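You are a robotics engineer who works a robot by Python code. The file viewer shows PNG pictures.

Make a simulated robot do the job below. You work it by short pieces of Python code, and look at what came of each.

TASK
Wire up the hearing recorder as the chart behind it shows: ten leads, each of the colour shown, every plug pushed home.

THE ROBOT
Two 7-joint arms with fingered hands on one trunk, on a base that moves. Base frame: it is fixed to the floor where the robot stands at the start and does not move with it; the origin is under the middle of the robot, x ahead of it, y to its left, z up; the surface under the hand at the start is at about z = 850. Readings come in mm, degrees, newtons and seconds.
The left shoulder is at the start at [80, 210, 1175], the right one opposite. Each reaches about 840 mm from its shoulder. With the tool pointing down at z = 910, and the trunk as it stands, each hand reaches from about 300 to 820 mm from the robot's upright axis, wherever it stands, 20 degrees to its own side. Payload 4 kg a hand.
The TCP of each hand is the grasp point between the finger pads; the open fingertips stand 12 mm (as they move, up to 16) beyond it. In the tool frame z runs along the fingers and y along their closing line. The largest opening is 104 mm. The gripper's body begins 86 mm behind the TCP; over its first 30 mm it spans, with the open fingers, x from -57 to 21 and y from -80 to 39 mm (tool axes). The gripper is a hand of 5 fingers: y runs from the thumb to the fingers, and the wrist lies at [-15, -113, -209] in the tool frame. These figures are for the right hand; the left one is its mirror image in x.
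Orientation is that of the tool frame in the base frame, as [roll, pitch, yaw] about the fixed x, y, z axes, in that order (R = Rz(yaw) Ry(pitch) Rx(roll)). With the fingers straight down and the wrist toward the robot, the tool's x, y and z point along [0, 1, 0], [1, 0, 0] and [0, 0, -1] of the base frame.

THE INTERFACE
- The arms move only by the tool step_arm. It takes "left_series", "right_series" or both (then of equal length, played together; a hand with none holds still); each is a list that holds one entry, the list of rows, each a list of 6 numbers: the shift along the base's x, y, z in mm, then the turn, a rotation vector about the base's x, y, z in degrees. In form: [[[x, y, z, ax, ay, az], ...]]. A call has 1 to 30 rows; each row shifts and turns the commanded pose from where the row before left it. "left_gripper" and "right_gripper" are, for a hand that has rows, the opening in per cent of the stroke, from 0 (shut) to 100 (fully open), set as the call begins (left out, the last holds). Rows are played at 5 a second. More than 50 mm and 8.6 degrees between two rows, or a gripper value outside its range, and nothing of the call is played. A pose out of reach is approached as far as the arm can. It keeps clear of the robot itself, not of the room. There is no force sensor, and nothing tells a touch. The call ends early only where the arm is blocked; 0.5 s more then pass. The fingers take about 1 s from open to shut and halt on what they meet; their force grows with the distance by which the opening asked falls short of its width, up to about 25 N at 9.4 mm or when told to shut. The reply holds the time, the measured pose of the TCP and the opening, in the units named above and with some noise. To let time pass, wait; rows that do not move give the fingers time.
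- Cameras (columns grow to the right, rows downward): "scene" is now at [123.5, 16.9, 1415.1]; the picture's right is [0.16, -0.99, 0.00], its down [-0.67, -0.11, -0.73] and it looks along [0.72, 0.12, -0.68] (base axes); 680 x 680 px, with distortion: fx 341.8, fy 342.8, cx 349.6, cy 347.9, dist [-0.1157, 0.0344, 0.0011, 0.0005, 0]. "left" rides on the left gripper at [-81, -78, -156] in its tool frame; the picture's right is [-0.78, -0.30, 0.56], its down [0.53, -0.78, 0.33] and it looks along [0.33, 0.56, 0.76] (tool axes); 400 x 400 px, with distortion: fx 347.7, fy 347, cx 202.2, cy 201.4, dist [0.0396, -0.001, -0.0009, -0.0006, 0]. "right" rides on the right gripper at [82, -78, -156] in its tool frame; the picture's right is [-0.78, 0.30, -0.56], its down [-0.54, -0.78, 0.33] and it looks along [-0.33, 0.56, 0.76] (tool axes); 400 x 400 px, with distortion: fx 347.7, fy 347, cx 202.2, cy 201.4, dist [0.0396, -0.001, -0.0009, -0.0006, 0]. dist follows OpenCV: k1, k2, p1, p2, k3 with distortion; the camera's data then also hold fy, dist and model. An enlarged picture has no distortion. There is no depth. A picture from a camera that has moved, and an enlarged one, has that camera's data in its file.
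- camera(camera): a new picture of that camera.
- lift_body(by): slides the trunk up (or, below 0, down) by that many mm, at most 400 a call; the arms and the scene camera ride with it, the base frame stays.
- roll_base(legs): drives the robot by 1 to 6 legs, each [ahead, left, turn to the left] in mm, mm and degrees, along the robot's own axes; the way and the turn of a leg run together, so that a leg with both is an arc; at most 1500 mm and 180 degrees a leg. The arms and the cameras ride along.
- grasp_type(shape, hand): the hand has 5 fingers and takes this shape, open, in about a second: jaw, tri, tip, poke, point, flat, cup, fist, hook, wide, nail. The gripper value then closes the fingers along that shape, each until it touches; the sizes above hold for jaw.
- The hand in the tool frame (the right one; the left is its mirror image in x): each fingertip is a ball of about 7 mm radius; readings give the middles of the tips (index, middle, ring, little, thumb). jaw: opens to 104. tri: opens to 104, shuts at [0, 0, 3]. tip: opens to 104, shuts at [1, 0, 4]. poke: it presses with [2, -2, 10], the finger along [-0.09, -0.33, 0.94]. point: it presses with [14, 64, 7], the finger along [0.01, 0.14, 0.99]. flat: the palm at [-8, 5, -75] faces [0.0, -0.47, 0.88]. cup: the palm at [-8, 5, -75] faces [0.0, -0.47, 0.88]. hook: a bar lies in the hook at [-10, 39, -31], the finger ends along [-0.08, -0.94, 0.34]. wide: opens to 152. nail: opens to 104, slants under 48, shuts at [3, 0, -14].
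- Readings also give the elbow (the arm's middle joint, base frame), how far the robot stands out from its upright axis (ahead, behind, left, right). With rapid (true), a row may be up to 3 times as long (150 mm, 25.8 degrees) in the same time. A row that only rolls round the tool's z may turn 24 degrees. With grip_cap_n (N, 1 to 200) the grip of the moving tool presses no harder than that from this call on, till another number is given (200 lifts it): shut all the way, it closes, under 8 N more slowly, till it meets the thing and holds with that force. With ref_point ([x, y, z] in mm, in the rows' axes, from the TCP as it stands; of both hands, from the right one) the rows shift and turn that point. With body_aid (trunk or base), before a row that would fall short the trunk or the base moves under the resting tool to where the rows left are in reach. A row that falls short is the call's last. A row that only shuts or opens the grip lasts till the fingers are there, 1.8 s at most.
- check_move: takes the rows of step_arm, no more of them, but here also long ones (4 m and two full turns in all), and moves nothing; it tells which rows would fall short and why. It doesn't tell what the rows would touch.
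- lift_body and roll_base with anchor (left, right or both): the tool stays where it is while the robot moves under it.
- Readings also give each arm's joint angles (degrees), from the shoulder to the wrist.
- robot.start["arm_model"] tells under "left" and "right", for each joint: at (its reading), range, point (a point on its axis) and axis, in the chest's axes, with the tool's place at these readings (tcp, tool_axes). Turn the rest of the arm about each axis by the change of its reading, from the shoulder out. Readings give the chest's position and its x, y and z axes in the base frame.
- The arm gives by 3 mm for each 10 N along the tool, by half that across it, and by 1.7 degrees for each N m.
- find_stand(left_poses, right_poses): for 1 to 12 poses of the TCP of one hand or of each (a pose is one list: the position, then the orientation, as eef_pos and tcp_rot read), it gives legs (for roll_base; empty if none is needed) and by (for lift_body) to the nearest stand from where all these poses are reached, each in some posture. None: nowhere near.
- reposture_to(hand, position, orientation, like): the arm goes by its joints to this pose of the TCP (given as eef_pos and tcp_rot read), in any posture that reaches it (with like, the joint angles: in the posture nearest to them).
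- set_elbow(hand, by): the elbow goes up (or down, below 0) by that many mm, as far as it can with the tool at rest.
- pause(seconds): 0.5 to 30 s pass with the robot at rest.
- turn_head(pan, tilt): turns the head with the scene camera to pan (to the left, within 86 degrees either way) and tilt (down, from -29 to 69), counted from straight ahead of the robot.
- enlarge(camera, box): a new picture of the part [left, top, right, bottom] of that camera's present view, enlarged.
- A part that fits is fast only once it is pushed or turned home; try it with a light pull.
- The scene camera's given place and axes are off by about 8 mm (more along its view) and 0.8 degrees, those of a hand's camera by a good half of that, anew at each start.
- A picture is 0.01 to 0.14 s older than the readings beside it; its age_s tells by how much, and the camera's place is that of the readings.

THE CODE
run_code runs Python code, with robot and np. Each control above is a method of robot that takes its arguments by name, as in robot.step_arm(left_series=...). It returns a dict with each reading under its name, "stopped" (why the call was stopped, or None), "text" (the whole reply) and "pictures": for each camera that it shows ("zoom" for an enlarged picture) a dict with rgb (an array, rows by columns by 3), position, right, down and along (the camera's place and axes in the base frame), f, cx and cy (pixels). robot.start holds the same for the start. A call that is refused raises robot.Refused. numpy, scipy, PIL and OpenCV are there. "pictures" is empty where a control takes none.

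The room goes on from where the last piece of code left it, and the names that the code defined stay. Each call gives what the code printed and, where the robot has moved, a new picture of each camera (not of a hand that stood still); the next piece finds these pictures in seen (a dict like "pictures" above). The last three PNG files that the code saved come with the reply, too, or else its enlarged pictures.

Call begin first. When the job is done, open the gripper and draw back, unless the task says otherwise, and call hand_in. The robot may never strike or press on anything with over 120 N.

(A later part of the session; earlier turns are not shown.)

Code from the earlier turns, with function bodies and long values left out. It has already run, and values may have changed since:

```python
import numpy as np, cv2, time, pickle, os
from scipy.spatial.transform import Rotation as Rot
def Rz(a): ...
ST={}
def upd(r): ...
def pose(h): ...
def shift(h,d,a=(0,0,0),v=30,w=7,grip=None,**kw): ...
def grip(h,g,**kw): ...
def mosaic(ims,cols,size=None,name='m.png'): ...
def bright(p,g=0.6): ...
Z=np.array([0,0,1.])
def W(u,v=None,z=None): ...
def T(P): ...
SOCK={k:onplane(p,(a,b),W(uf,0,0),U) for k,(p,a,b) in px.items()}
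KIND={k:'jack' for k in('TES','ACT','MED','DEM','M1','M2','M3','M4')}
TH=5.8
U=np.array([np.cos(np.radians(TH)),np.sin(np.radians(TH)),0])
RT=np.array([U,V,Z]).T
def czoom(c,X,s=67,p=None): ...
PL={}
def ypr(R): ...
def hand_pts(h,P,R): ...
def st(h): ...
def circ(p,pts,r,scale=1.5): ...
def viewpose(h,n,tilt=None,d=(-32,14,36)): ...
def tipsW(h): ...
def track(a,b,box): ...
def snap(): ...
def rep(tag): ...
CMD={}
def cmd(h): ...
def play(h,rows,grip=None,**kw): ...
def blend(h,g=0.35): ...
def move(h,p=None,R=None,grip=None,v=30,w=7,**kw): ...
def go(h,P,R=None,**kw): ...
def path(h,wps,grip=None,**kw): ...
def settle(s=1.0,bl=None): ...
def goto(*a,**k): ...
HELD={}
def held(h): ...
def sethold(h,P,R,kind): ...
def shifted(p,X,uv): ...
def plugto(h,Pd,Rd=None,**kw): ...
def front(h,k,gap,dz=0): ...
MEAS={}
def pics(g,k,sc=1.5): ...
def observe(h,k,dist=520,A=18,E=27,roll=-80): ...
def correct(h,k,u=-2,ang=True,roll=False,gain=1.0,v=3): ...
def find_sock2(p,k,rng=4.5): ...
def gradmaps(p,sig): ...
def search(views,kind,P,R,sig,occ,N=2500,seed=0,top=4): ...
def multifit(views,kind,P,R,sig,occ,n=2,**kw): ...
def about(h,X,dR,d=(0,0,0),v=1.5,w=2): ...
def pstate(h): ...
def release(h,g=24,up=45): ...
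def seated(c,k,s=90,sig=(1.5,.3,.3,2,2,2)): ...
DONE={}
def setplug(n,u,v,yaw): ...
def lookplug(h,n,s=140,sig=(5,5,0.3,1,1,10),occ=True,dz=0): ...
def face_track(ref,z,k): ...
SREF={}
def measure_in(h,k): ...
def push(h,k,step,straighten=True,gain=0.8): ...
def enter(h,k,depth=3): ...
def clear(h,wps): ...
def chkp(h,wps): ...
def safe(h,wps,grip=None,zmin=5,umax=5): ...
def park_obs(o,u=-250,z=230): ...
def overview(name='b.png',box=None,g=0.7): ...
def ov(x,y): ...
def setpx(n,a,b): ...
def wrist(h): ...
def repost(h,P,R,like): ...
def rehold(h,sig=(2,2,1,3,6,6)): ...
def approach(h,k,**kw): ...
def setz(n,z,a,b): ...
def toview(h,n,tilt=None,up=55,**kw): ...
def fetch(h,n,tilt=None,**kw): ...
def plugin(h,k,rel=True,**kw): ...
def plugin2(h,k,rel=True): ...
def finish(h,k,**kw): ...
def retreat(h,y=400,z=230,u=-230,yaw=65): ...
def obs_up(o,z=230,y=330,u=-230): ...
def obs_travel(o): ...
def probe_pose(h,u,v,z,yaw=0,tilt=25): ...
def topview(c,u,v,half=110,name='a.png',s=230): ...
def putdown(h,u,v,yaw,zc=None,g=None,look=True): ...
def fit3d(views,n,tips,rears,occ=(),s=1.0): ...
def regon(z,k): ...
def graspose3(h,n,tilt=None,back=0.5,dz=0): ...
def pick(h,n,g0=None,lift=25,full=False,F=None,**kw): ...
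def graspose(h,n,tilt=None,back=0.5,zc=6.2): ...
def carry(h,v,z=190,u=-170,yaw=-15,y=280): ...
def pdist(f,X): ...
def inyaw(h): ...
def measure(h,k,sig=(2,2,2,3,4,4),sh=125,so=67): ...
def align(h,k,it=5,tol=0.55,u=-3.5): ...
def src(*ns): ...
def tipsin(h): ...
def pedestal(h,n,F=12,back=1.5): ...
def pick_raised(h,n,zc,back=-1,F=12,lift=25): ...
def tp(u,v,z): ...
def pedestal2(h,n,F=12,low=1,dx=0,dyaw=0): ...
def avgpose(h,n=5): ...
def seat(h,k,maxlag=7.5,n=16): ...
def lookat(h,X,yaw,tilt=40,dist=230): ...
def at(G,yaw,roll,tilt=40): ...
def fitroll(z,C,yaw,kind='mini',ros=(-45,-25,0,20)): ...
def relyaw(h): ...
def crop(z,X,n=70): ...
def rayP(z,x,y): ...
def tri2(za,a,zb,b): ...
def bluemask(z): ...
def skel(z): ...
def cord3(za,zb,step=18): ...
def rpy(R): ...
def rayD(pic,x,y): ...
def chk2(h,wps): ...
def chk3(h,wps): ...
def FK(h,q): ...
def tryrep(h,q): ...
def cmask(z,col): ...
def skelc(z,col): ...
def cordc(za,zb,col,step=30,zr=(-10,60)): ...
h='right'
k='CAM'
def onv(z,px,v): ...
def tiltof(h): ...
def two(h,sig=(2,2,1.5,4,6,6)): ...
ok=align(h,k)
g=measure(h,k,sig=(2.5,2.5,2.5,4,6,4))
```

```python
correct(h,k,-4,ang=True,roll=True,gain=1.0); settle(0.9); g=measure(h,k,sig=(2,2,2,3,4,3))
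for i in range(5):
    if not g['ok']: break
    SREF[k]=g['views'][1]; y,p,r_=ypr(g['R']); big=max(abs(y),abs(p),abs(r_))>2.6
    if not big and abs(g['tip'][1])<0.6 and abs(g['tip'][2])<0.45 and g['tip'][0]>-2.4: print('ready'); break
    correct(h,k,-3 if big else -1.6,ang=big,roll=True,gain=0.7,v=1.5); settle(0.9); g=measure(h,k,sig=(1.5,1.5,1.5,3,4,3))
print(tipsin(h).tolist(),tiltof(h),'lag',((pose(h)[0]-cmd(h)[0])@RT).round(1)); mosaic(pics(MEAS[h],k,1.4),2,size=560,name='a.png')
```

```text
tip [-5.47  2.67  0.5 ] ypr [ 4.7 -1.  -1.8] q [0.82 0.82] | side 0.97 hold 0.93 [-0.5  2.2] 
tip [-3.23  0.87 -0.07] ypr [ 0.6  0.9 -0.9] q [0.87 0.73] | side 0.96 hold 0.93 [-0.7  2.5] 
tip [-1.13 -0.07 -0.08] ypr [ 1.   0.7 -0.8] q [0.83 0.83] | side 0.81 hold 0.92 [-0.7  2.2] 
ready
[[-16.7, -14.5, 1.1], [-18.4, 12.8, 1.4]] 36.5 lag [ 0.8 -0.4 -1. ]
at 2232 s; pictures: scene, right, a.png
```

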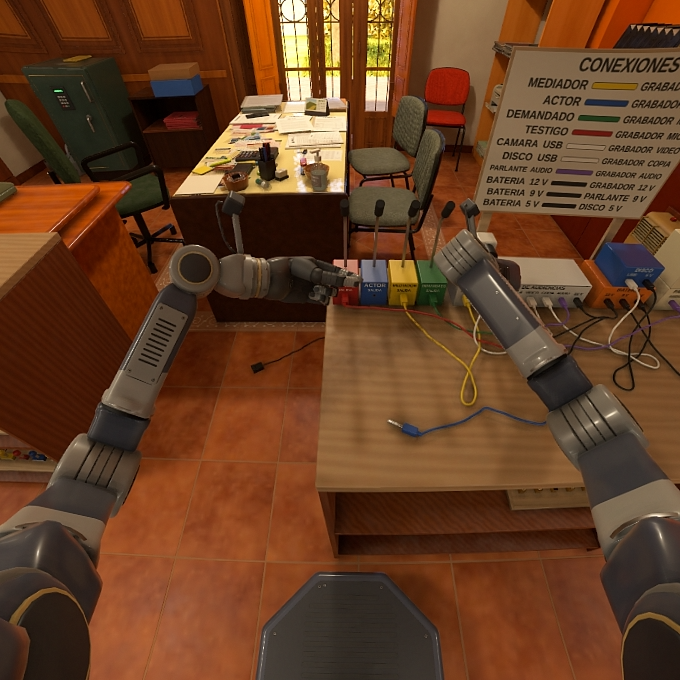

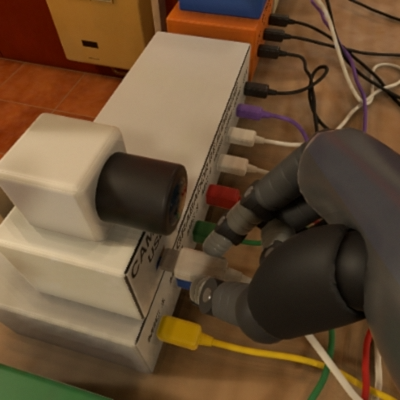

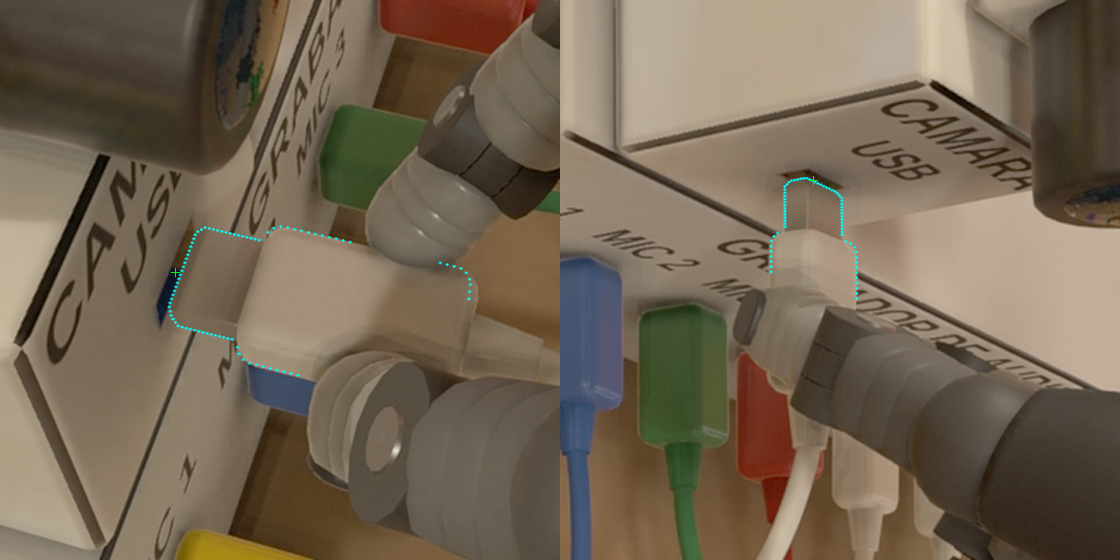

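```python
shift(h,U*3.0,v=1.0); settle(0.7); g=measure_in(h,k); print(tipsin(h).tolist()); mosaic(pics(MEAS[h],k,1.4),2,size=560,name='a.png')
```

```text
gap 8.36 off [-0.1 -0.5] ypr [ 1.4 -0.5 -1.8] q [0.86 0.8 ] trk 0.97 lag [-0.  -0.2 -0.2] thx -1.0 
[[-16.8, -15.2, 0.5], [-18.3, 12.1, 1.2]]
at 2234 s; pictures: scene, a.png
```

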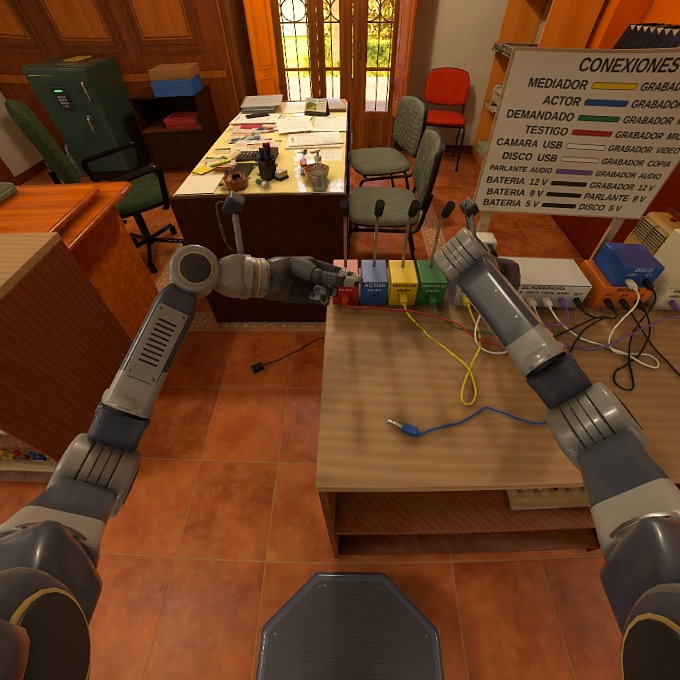

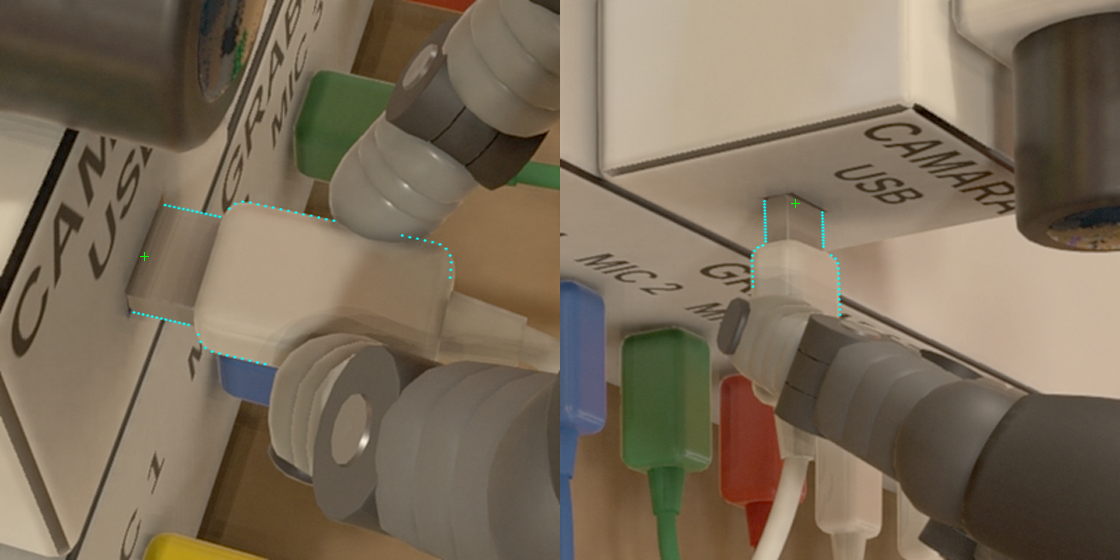

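```python
for i in range(4):
    last=g['gap']; g=push(h,k,1.5,gain=0.8); print('   ',tipsin(h).tolist())
    if not g['ok'] or np.hypot(*g['off'])>1.5 or g['lag'][0]<-4.5 or abs(ypr(g['R'])).max()>6 or g['gap']<5.5: break
mosaic(pics(MEAS[h],k,1.4),2,size=560,name='a.png')
```

```text
gap 7.29 off [-0.2 -0.5] ypr [ 1.2 -1.9 -0.9] q [0.87 0.8 ] trk 0.97 lag [0.3 0.2 1.1] thx -1.3 
    [[-16.4, -14.1, -0.2], [-18.3, 11.6, 0.2]]
 gap 6.91 off [-0.  -0.6] ypr [ 2.3 -1.7 -1.9] q [0.85 0.73] trk 0.97 lag [-0.9 -1.  -0.3] thx -1.3 
    [[-15.9, -16.0, 0.9], [-17.4, 11.1, 0.2]]
 gap 6.63 off [-0.  -0.7] ypr [-1.2 -0.5 -2.2] q [0.89 0.71] trk 0.97 lag [-2.3  0.2  0.2] thx -0.5 
    [[-15.7, -15.0, 0.4], [-17.6, 11.8, 0.6]]
 gap 5.88 off [ 0.1 -0.6] ypr [-0.7 -0.2 -1.5] q [0.86 0.85] trk 0.98 lag [-3.6 -0.3 -0.2] thx -0.5 
    [[-15.5, -15.9, 0.4], [-17.7, 11.0, 0.3]]
at 2239 s; pictures: scene, right, a.png
```

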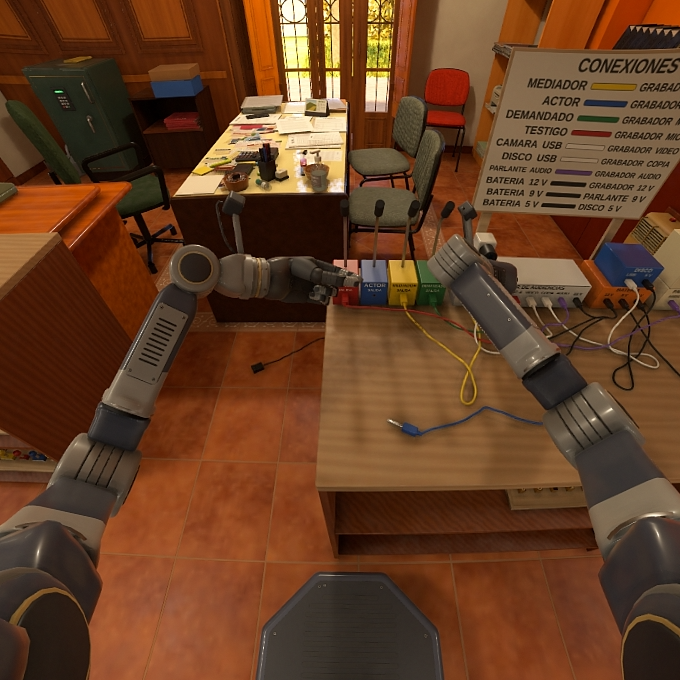

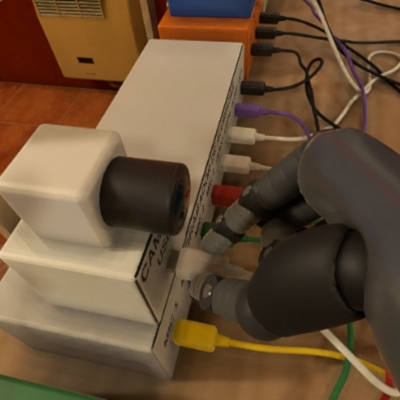

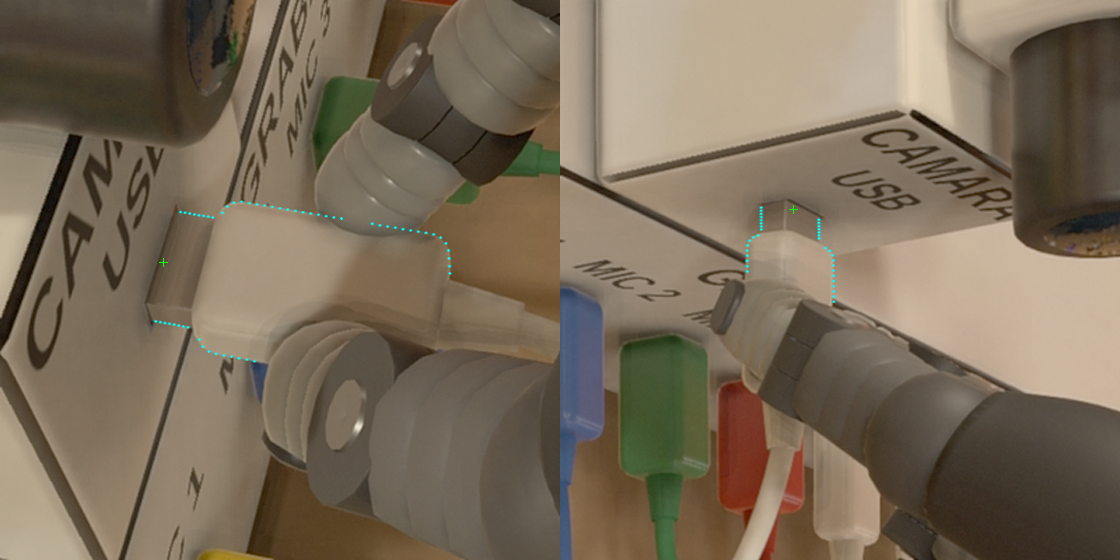

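```python
shift(h,Z*0.4,v=1); ok=seat(h,k,maxlag=8); print(ok,tipsin(h).tolist(),tiltof(h)); mosaic(pics(MEAS[h],k,1.4),2,size=560,name='a.png')
```

```text
gap 2.58 off [ 0.  -0.4] ypr [-0.9 -0.1 -0.9] q [0.82 0.66] trk 0.98 lag [-2.5 -1.6 -0.1] thx -0.5 
 gap 0.85 off [-0.1  0.1] ypr [-4.3  0.6 -1. ] q [0.71 0.75] trk 0.96 lag [-4.6  0.1 -0.3] thx 0.7 
 gap 0.80 off [-0.   0.3] ypr [-3.2  0.1 -0.6] q [0.86 0.9 ] trk 0.96 lag [-5.3  1.1  1. ] thx 0.7 
home
True [[-13.4, -13.4, 0.5], [-17.1, 11.6, 0.6]] 39.9
at 2244 s; pictures: scene, right, a.png
```

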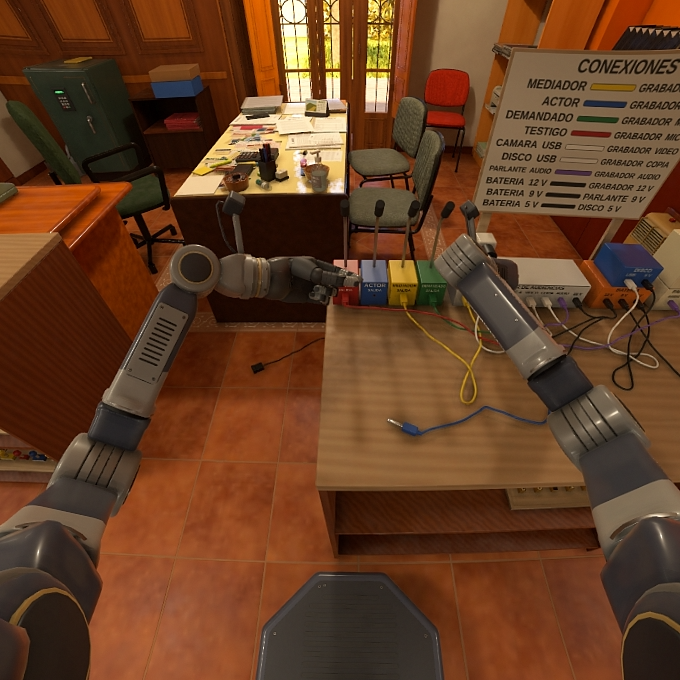

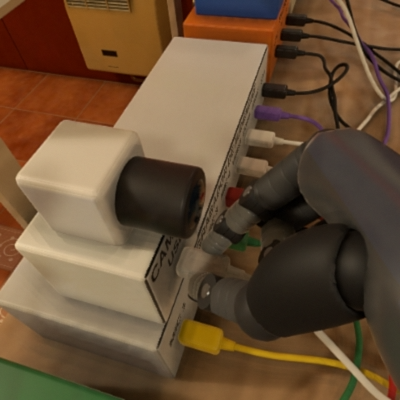

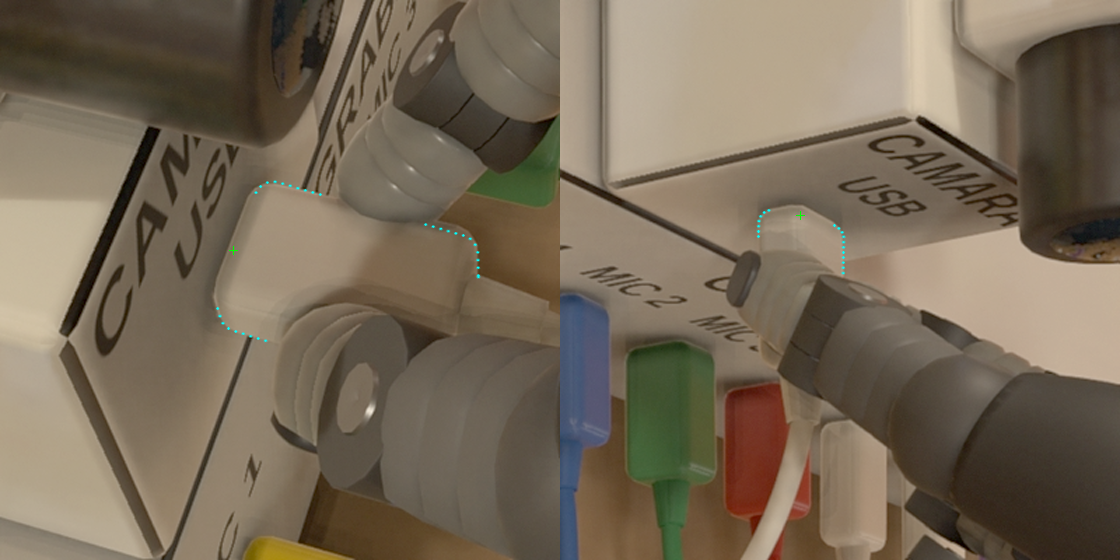

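```python
for i in range(3):
    g=push(h,k,0.7 if g['lag'][0]>-6.5 else 0,gain=1.0)
    if abs(ypr(g['R'])[0])<1.2 and g['gap']<0.6: break
print(tipsin(h).tolist(),tiltof(h)); mosaic(pics(MEAS[h],k,1.4),2,size=560,name='a.png')
```

```text
gap 0.69 off [-0.   0.1] ypr [ 0.1 -0.7 -0.2] q [0.8  0.85] trk 0.96 lag [-5.5  0.2 -0. ] thx 0.8 
 gap 0.56 off [-0.1  0.1] ypr [ 0.  -0.4  0.1] q [0.82 0.78] trk 0.94 lag [-5.7  0.   0. ] thx 0.8 
[[-14.1, -15.5, -0.0], [-16.9, 10.9, -0.0]] 40.5
at 2247 s; pictures: scene, right, a.png
```

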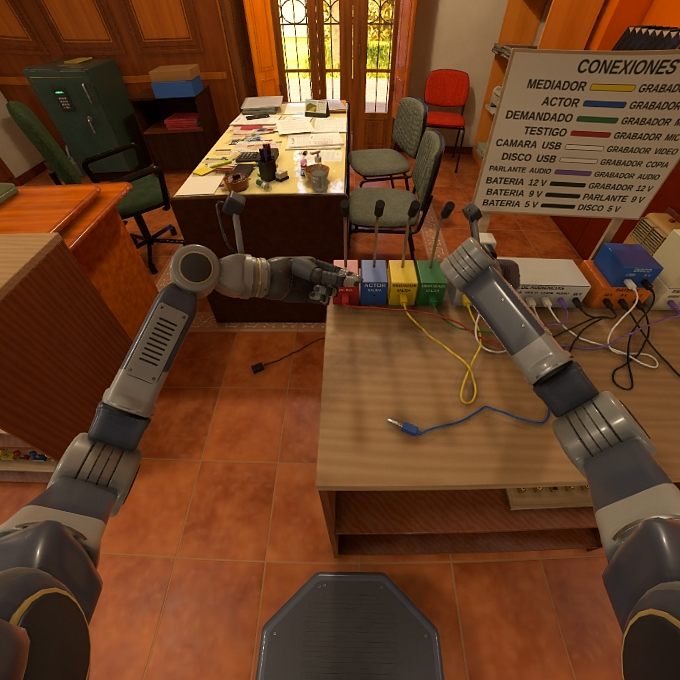

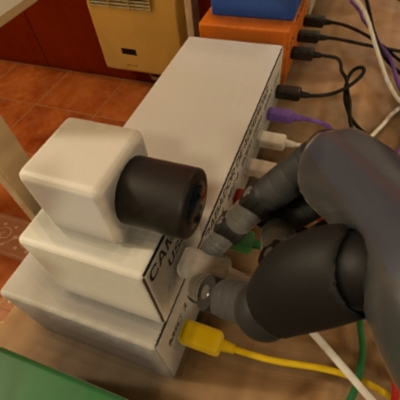

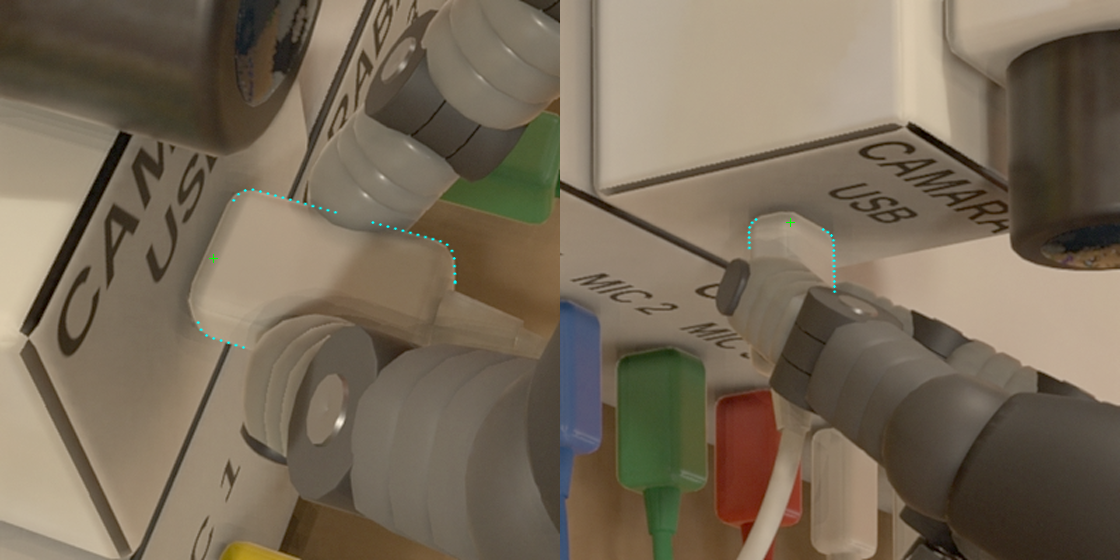

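```python
g=push(h,k,1.5,gain=0.5)
Pa,_=avgpose(h,3); lag=(Pa-cmd(h)[0])@U; shift(h,U*(lag-2.5),v=2); settle(0.7); g=measure_in(h,k)
if g['gap']<0.9:
    Pa,_=avgpose(h,3); shift(h,(Pa-cmd(h)[0])*0.9+U*1.0,v=2); grip(h,27,grip_cap_n=200); settle(0.6)
    P,R=cmd(h); path(h,[(P+Z*13-U*8,R,5,4),(P+Z*40-U*45,R,12,4)]); settle(0.8,h); HELD.pop(h,None); DONE[k]='wl1'
    zs=czoom('left',SOCK[k]-12*U+6*Z,67); zs,s=face_track(SREF[k],zs,k); g=multifit([zs],KIND[k],SOCK[k],RT,(1.5,.2,.4,4,2,2),[])
    print('after release gap %.2f'%-T(g['P'])[0],ypr(g['R']).round(1),g['q'],'trk %.2f'%s)
    mosaic([bright(zs),bright(czoom(h,SOCK[k]-10*U,110))],2,size=560,name='a.png')
```

```text
gap 0.44 off [-0.   0.1] ypr [-0.6 -0.9  0.7] q [0.96 0.77] trk 0.94 lag [-6.9  1.7  0.9] thx -0.3 
 gap 0.67 off [-0.   0.1] ypr [-1.6 -0.1  0.7] q [0.93 0.98] trk 0.95 lag [ 1.5 -0.2  0.7] thx 1.3 
after release gap 0.44 [-1.   1.6  5.9] [0.88] trk 0.96
at 2259 s; pictures: scene, right, a.png
```

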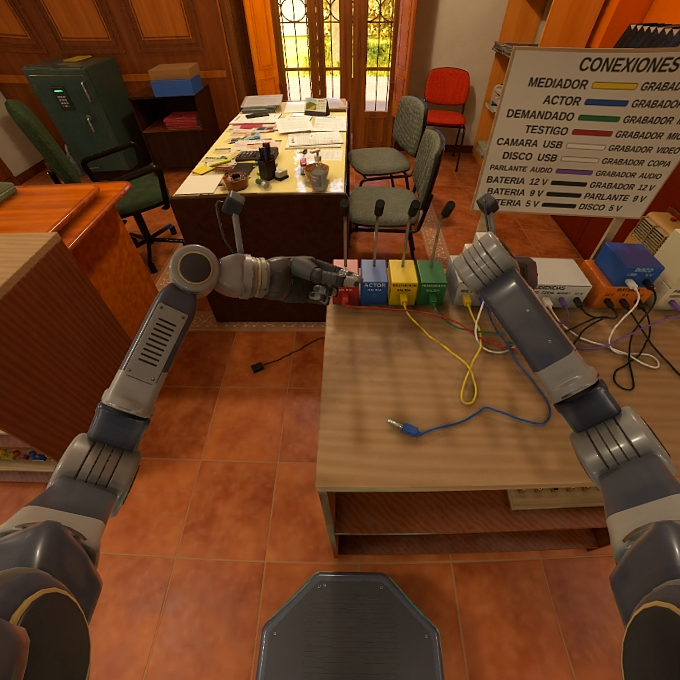

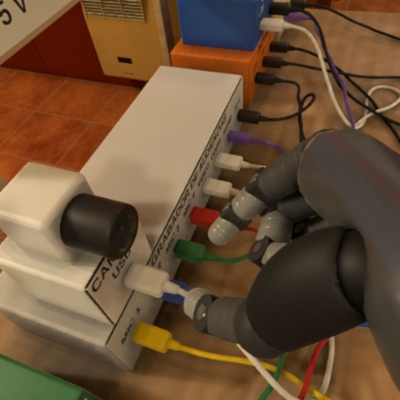

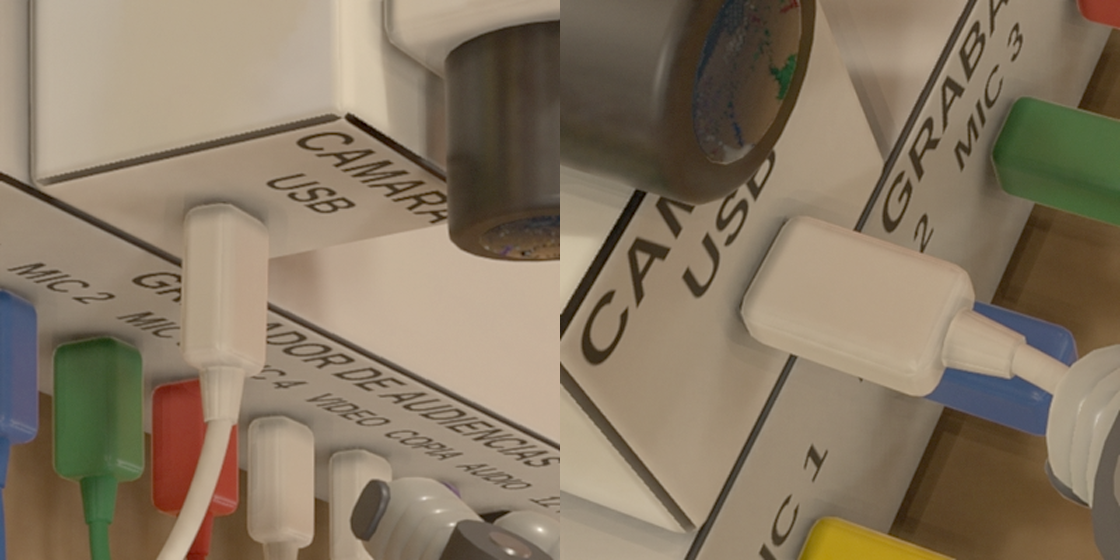

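```python
retreat('right'); obs_travel('left'); goto(-738,673); st('right'); st('left')
k='ACT'; n='b2'; im=overview('b.png')
f=lookplug('scene',n,s=67); mosaic([f['im']],1,name='a.png')
```

```text
base [-738.46  671.19    0.  ]
right tcp [-224.9  277.   230.3] w 21.2 q [ 70.  61. -37.  94.  66. -89.  35.] elb [-582.  218.  167.]
left tcp [-233.2  745.9  224. ] w 22.7 q [ 47.  45. -47.  94.  93. -76.  67.] elb [-527. 1043.  106.]
b2 C [-331.2  343.7    7.2] ypr [64.5  0.1 -0.3] q [0.81] [272] moved [-2.4  1.3 -0. ]
at 2267 s; pictures: scene, right, left, b.png, a.png
```

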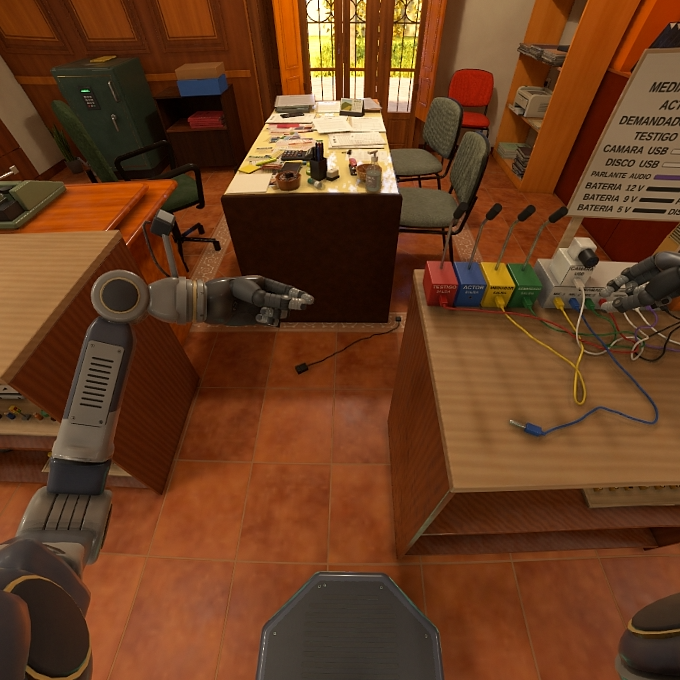

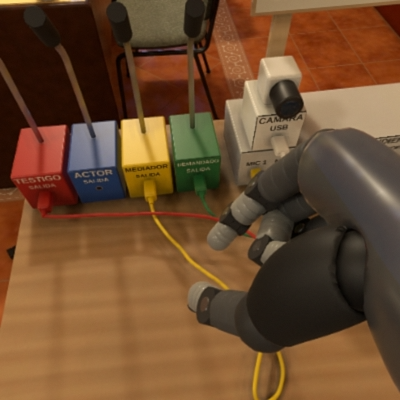

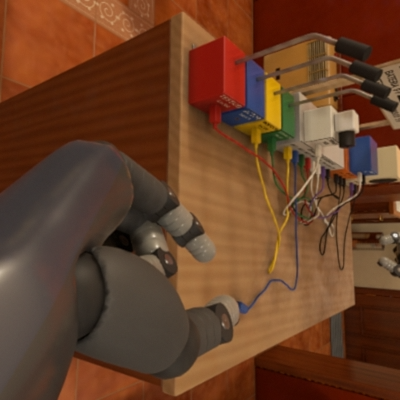

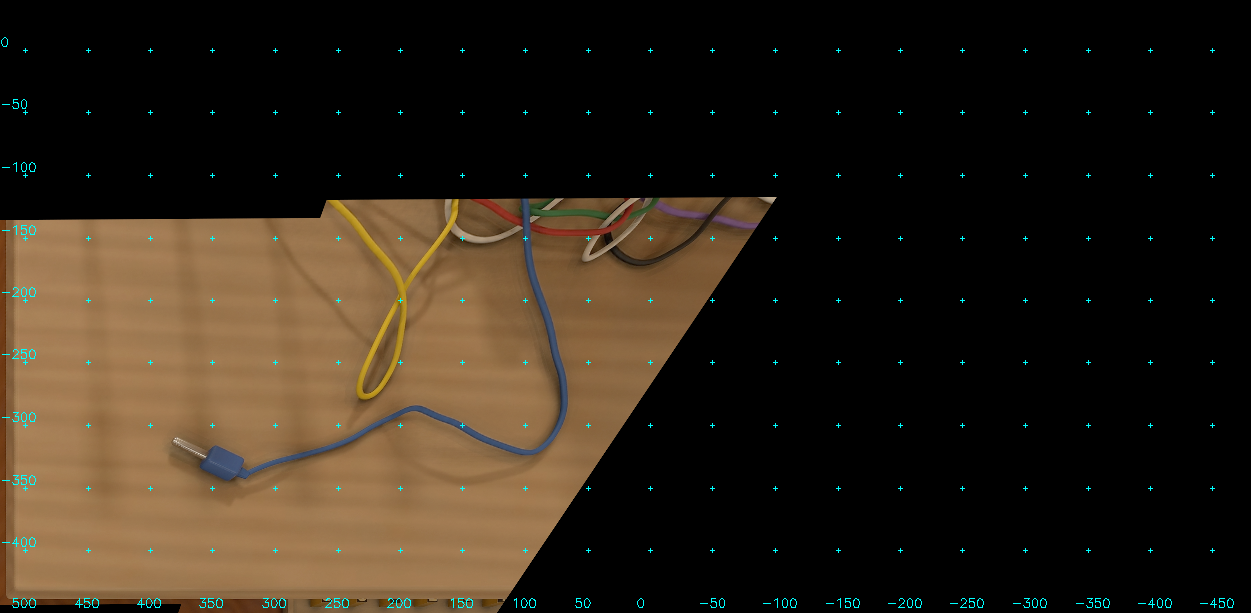

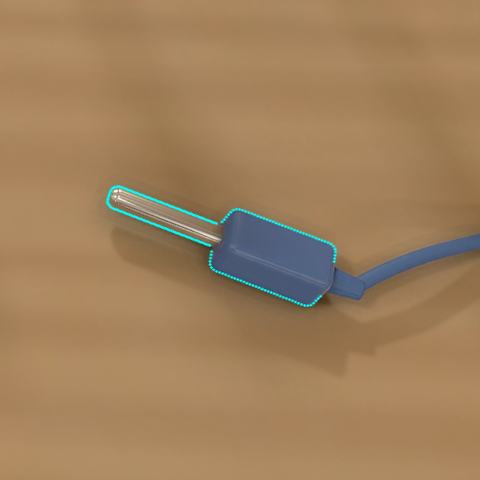

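```python
f=toview(h,n); ims=[f['im']]
if f['ok'] and abs(ypr(f['R'])[1])<3:
    ims.append(pick(h,n,zc=7,F=12.5,back=1.5)); print(relyaw(h),tipsin(h).tolist())
st(h); mosaic(ims,len(ims),name='a.png')
```

```text
right tcp [-359.   319.    43.9] w 27.1 q [ 89.   6. -30. 115.  53. -93.  -3.] elb [-668.  451.   25.]
b2 C [-331.5  340.5    7.1] ypr [64.2 -0.4 -0.4] q [0.66] [232] moved [-0.3 -3.2 -0.1]
right tcp [-359.   319.    43.9] w 27.1 q [ 89.   6. -30. 115.  53. -93.  -3.] elb [-668.  451.   25.]
at 2271 s; pictures: scene, right, a.png
```

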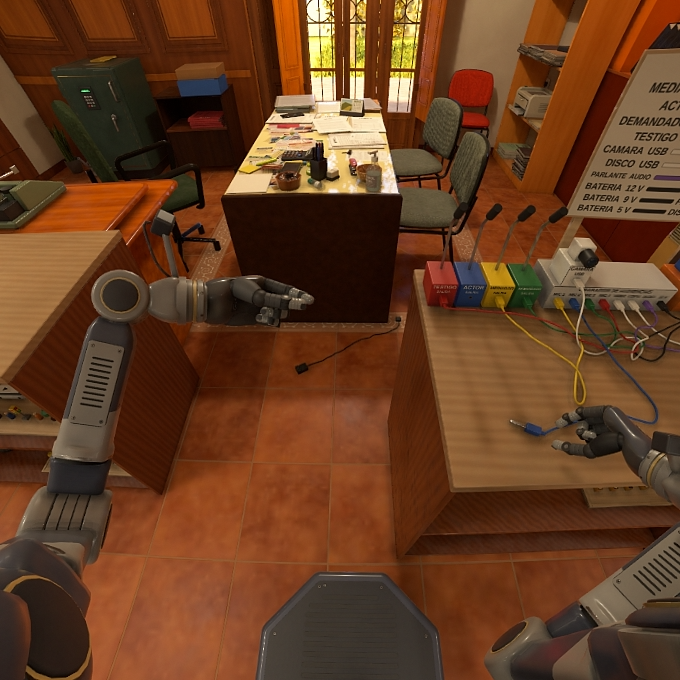

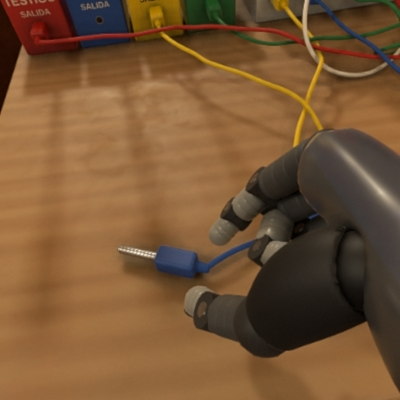

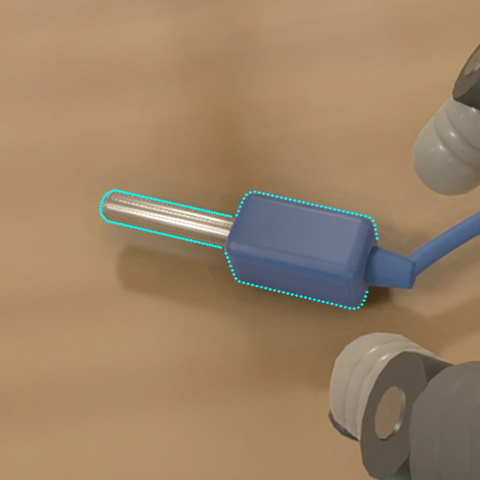

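```python
r=upd(robot.set_elbow(hand='right',by=45)); CMD.clear(); settle(0.6,h); st(h)
if ST['right_joint angles'][1]>0:
    f=lookplug(h,n); PL[n].update(P=f['C'],yaw=ypr(f['R'])[0]+TH,fit=f); ims=[f['im']]
    ims.append(pick(h,n,zc=7,F=12.5,back=1.5)); print(relyaw(h),tipsin(h).tolist()); st(h); mosaic(ims,len(ims),name='a.png')
```

```text
right tcp [-359.   319.2   44.3] w 27.1 q [ -12.   28.   88.  115.   29. -113.  -25.] elb [-525.  511.   54.]
b2 C [-331.9  342.1    7.1] ypr [64.2 -0.4 -0.3] q [0.7] [233] moved [-0.7 -1.6 -0.1]
picked: z lag -0.5 w 9.9 ypr [63.8 -1.6 -0.8] q [0.72] tips in plug [[-14.3, -13.9, -0.8], [-15.2, 11.1, 0.2]] tool [0.1, 12.1, 4.3] [0.3, -12.9, 2.4]
0.5 [[-14.3, -13.9, -0.8], [-15.2, 11.1, 0.2]]
right tcp [-333.2  339.3   34.5] w 9.9 q [ -22.   25.   90.  115.   30. -104.  -20.] elb [-548.  531.   52.]
at 2282 s; pictures: scene, right, a.png
```

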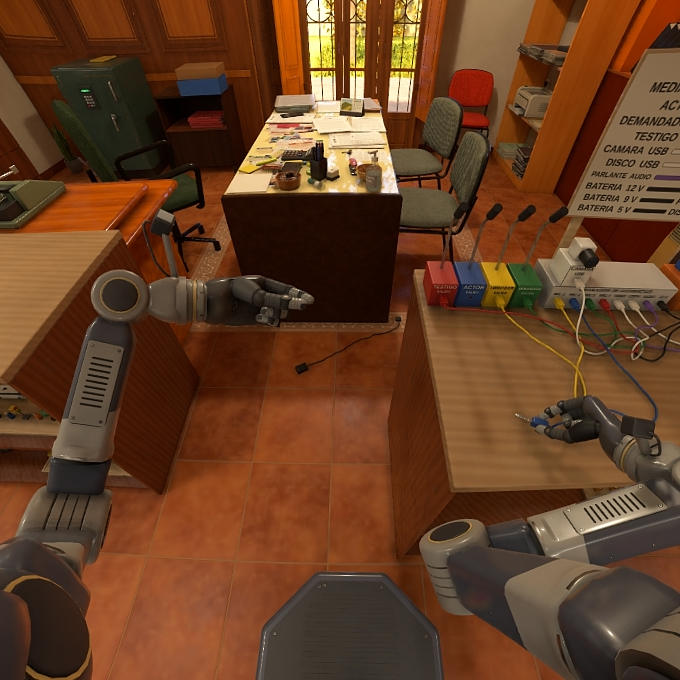

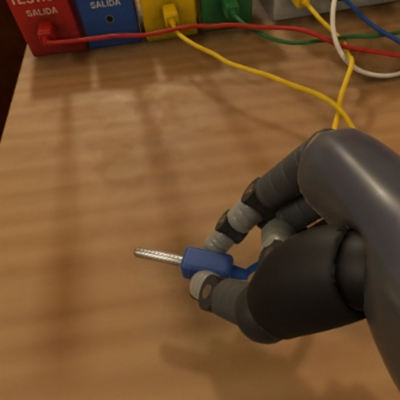

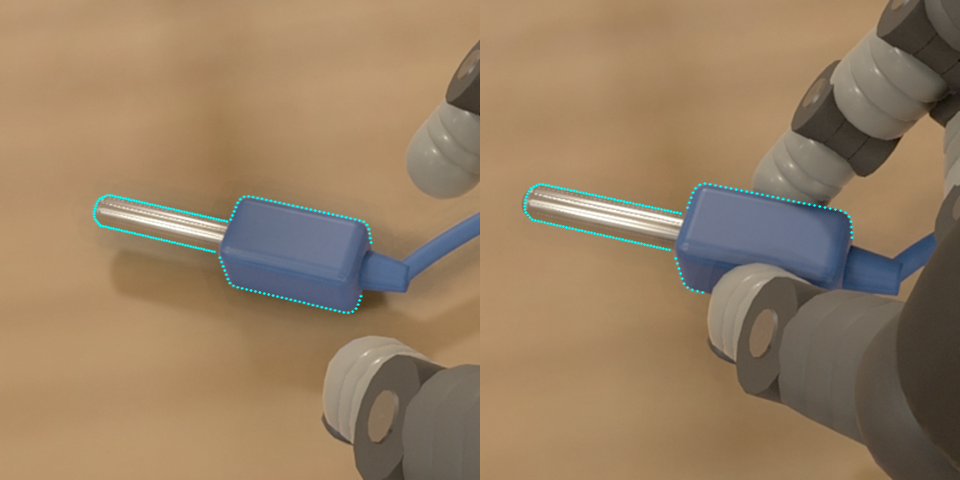

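```python
upd(robot.lift_body(by=110)); settle(0.6); CMD.clear(); st(h)
from scipy.optimize import least_squares
def IK(h,P,R,like):
    like=np.array(like,float)
    def res(q):
        p,r,_=FK(h,q); return np.r_[p-P,Rot.from_matrix(r@R.T).as_rotvec(degrees=True)*3,(q-like)*0.02]
    s=least_squares(res,like); return s.x,np.linalg.norm(s.fun[:6])
P,R=cmd(h); qn=np.array(ST['right_joint angles'])
for like in ([60,25,-30,110,45,-85,10],[30,15,20,112,40,-100,0]):
    q,e=IK(h,P,R,like); print(q.round(),round(e,2),T(FK(h,q)[2][3]).round())
P2,R2=plugto(h,W(-200,375,190),Rz(TH+35)); q2,e=IK(h,P2,R2,[55,35,-50,100,25,-75,60]); print(q2.round(),e,T(FK(h,q2)[2][3]).round())
for t in np.linspace(0,1,7):
    q=qn+t*(q2-qn); p_,r_,pts=FK(h,q); hp,r=hand_pts(h,p_,r_); print(q.round(),T(p_).round(),'elb',T(pts[3]).round(),'low',round((T(hp)[:,2]-r).min()),'umax',round((T(hp)[:,0]+r).max()),'cord',round(np.linalg.norm(p_-SOCK['M2'])))
```

```text
right tcp [-332.7  337.7  143.8] w 9.9 q [ -22.   25.   91.  115.   29. -104.  -21.] elb [-548.  532.  161.]
[ 72.   3. -20. 114.  48. -88.  -1.] 0.01 [-665.  464.  135.]
[ 31.   3.  22. 114.  46. -89.  -2.] 0.0 [-655.  471.  135.]
[ 62.  17. -50. 115.   7. -72.  64.] 0.00798024380885653 [-635.  387.  146.]
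[ -22.   25.   91.  115.   29. -104.  -21.] [-335.  337.  147.] elb [-547.  530.  165.] low 130 umax -309 cord 408
[ -8.  24.  67. 115.  26. -99.  -7.] [-301.  311.  180.] elb [-547.  497.  159.] low 164 umax -280 cord 380
[  6.  23.  44. 115.  22. -94.   7.] [-274.  297.  207.] elb [-555.  466.  153.] low 190 umax -255 cord 364
[ 20.  21.  21. 115.  18. -88.  22.] [-251.  295.  222.] elb [-569.  438.  150.] low 205 umax -236 cord 354
[ 34.  20.  -3. 115.  15. -83.  36.] [-233.  306.  223.] elb [-589.  415.  147.] low 207 umax -218 cord 347
[ 48.  19. -26. 115.  11. -77.  50.] [-220.  329.  213.] elb [-611.  398.  146.] low 196 umax -204 cord 345
[ 62.  17. -50. 115.   7. -72.  64.] [-213.  364.  192.] elb [-635.  387.  146.] low 176 umax -197 cord 352
at 2285 s; pictures: scene, right, left
```

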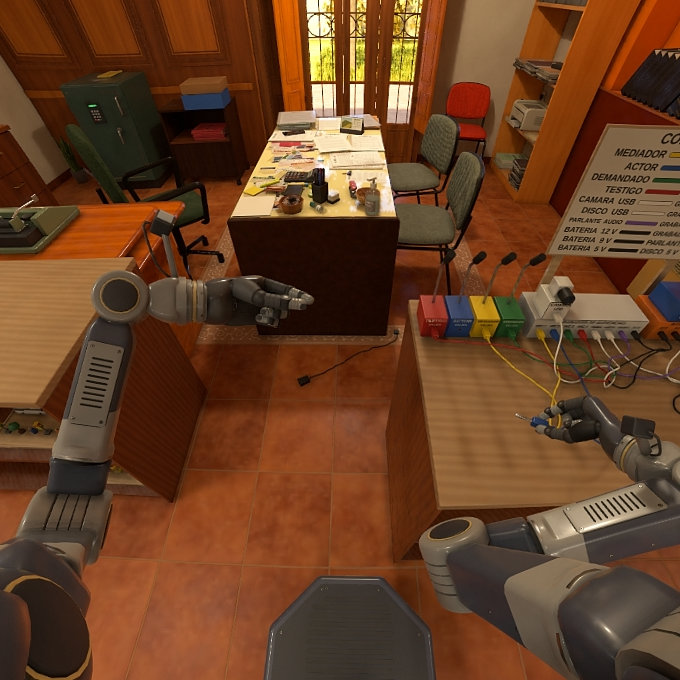

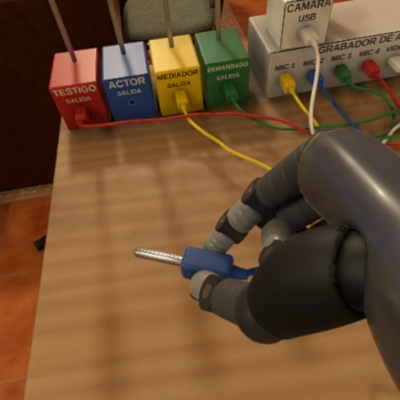

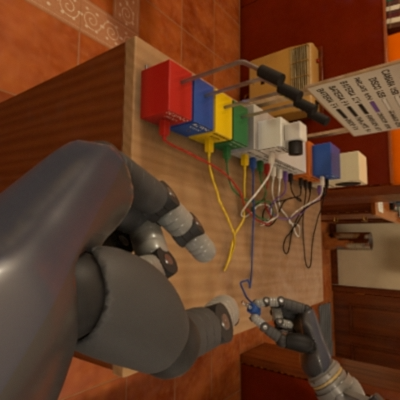

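```python
P2,R2=plugto(h,W(-190,365,185),Rz(TH+35)); q2,e=IK(h,P2,R2,[65,35,-60,105,20,-65,60]); print(q2.round(),e)
repost(h,P2,R2,q2); settle(0.6,h); g=rehold(h); print(relyaw(h),tipsin(h).tolist()); mosaic([g['im']],1,name='a.png')
```

```text
[ 70.  23. -59. 112.  10. -69.  68.] 0.004836926744674476
right tcp [-202.9  354.   187.2] w 11.2 q [ 82.  41. -82. 113.  15. -65.  88.] elb [-650.  269.  205.]
rehold q [0.77] turned [-0.8 -2.5 -0.2] shift [ 0.2 -0.2  0.5] w 11.2
0.3 [[-14.1, -12.6, 0.4], [-14.2, 11.4, -0.2]]
at 2291 s; pictures: scene, right, a.png
```

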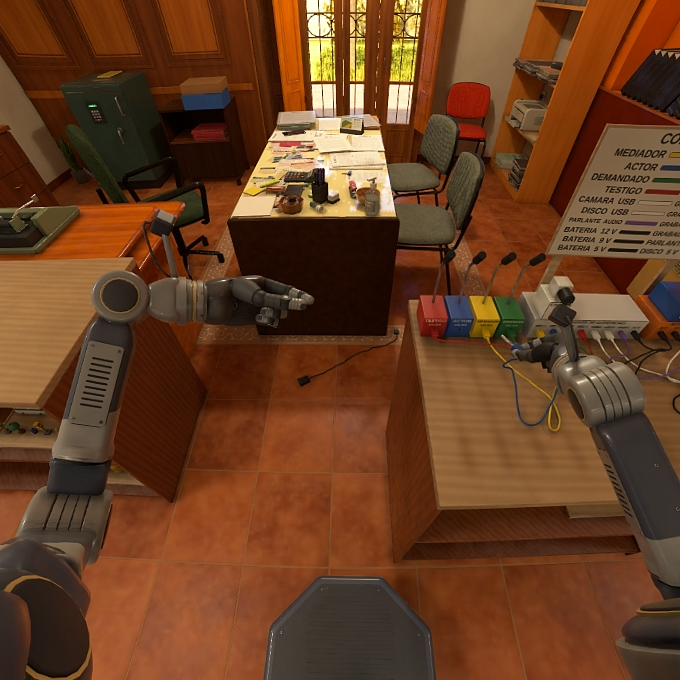

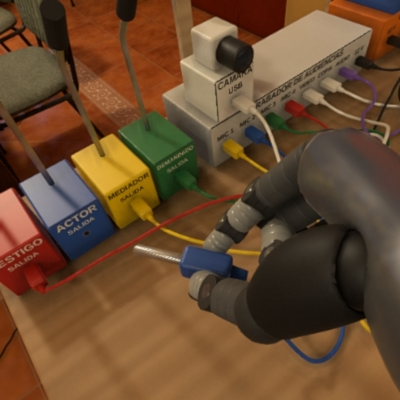

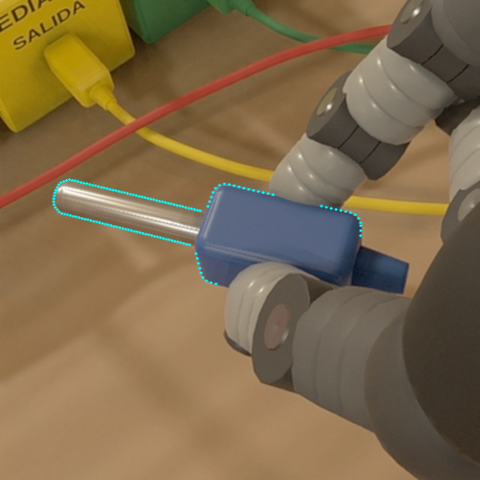

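```python
upd(robot.lift_body(by=-110)); settle(0.6); CMD.clear(); print(ST['trunk travel left (down, up)'])
observe(h,k); P,R=plugto(h,W(-125,393,78),Rz(TH+8)); safe(h,[(P,R,12,4)]); settle(0.8,h); settle(0.5,'left'); st(h); st('left'); g=rehold(h)
Xa=W(-45,380,25); zl=czoom('left',Xa,110); zr=czoom(h,Xa,220)
print(cordc(zl,zr,'red',step=22,zr=(0,60)).round().tolist())
mosaic([bright(zl),bright(zr)],2,size=600,name='a.png')
```

```text
[-554.0, 286.0]
right tcp [-140.3  390.1   80.8] w 11.2 q [ 42.  46. -67.  97.  -6. -95. 120.] elb [-514.  307.  109.]
left tcp [-176.5  683.1  152.7] w 22.7 q [ 33.  44. -48.  78.  89. -65.  57.] elb [-495. 1003.  100.]
rehold q [0.94] turned [-0.5  2.1  0.1] shift [ 0.5  0.5 -1.1] w 11.2
[[-38.0, 459.0, 31.0], [-42.0, 455.0, 35.0], [-46.0, 449.0, 40.0], [-52.0, 454.0, 51.0], [-58.0, 456.0, 60.0], [-49.0, 400.0, 38.0], [-53.0, 393.0, 42.0], [-56.0, 383.0, 46.0], [-60.0, 373.0, 49.0], [-59.0, 342.0, 43.0], [-59.0, 300.0, 33.0], [-64.0, 286.0, 35.0], [-67.0, 255.0, 29.0]]
at 2298 s; pictures: scene, right, left, a.png
```

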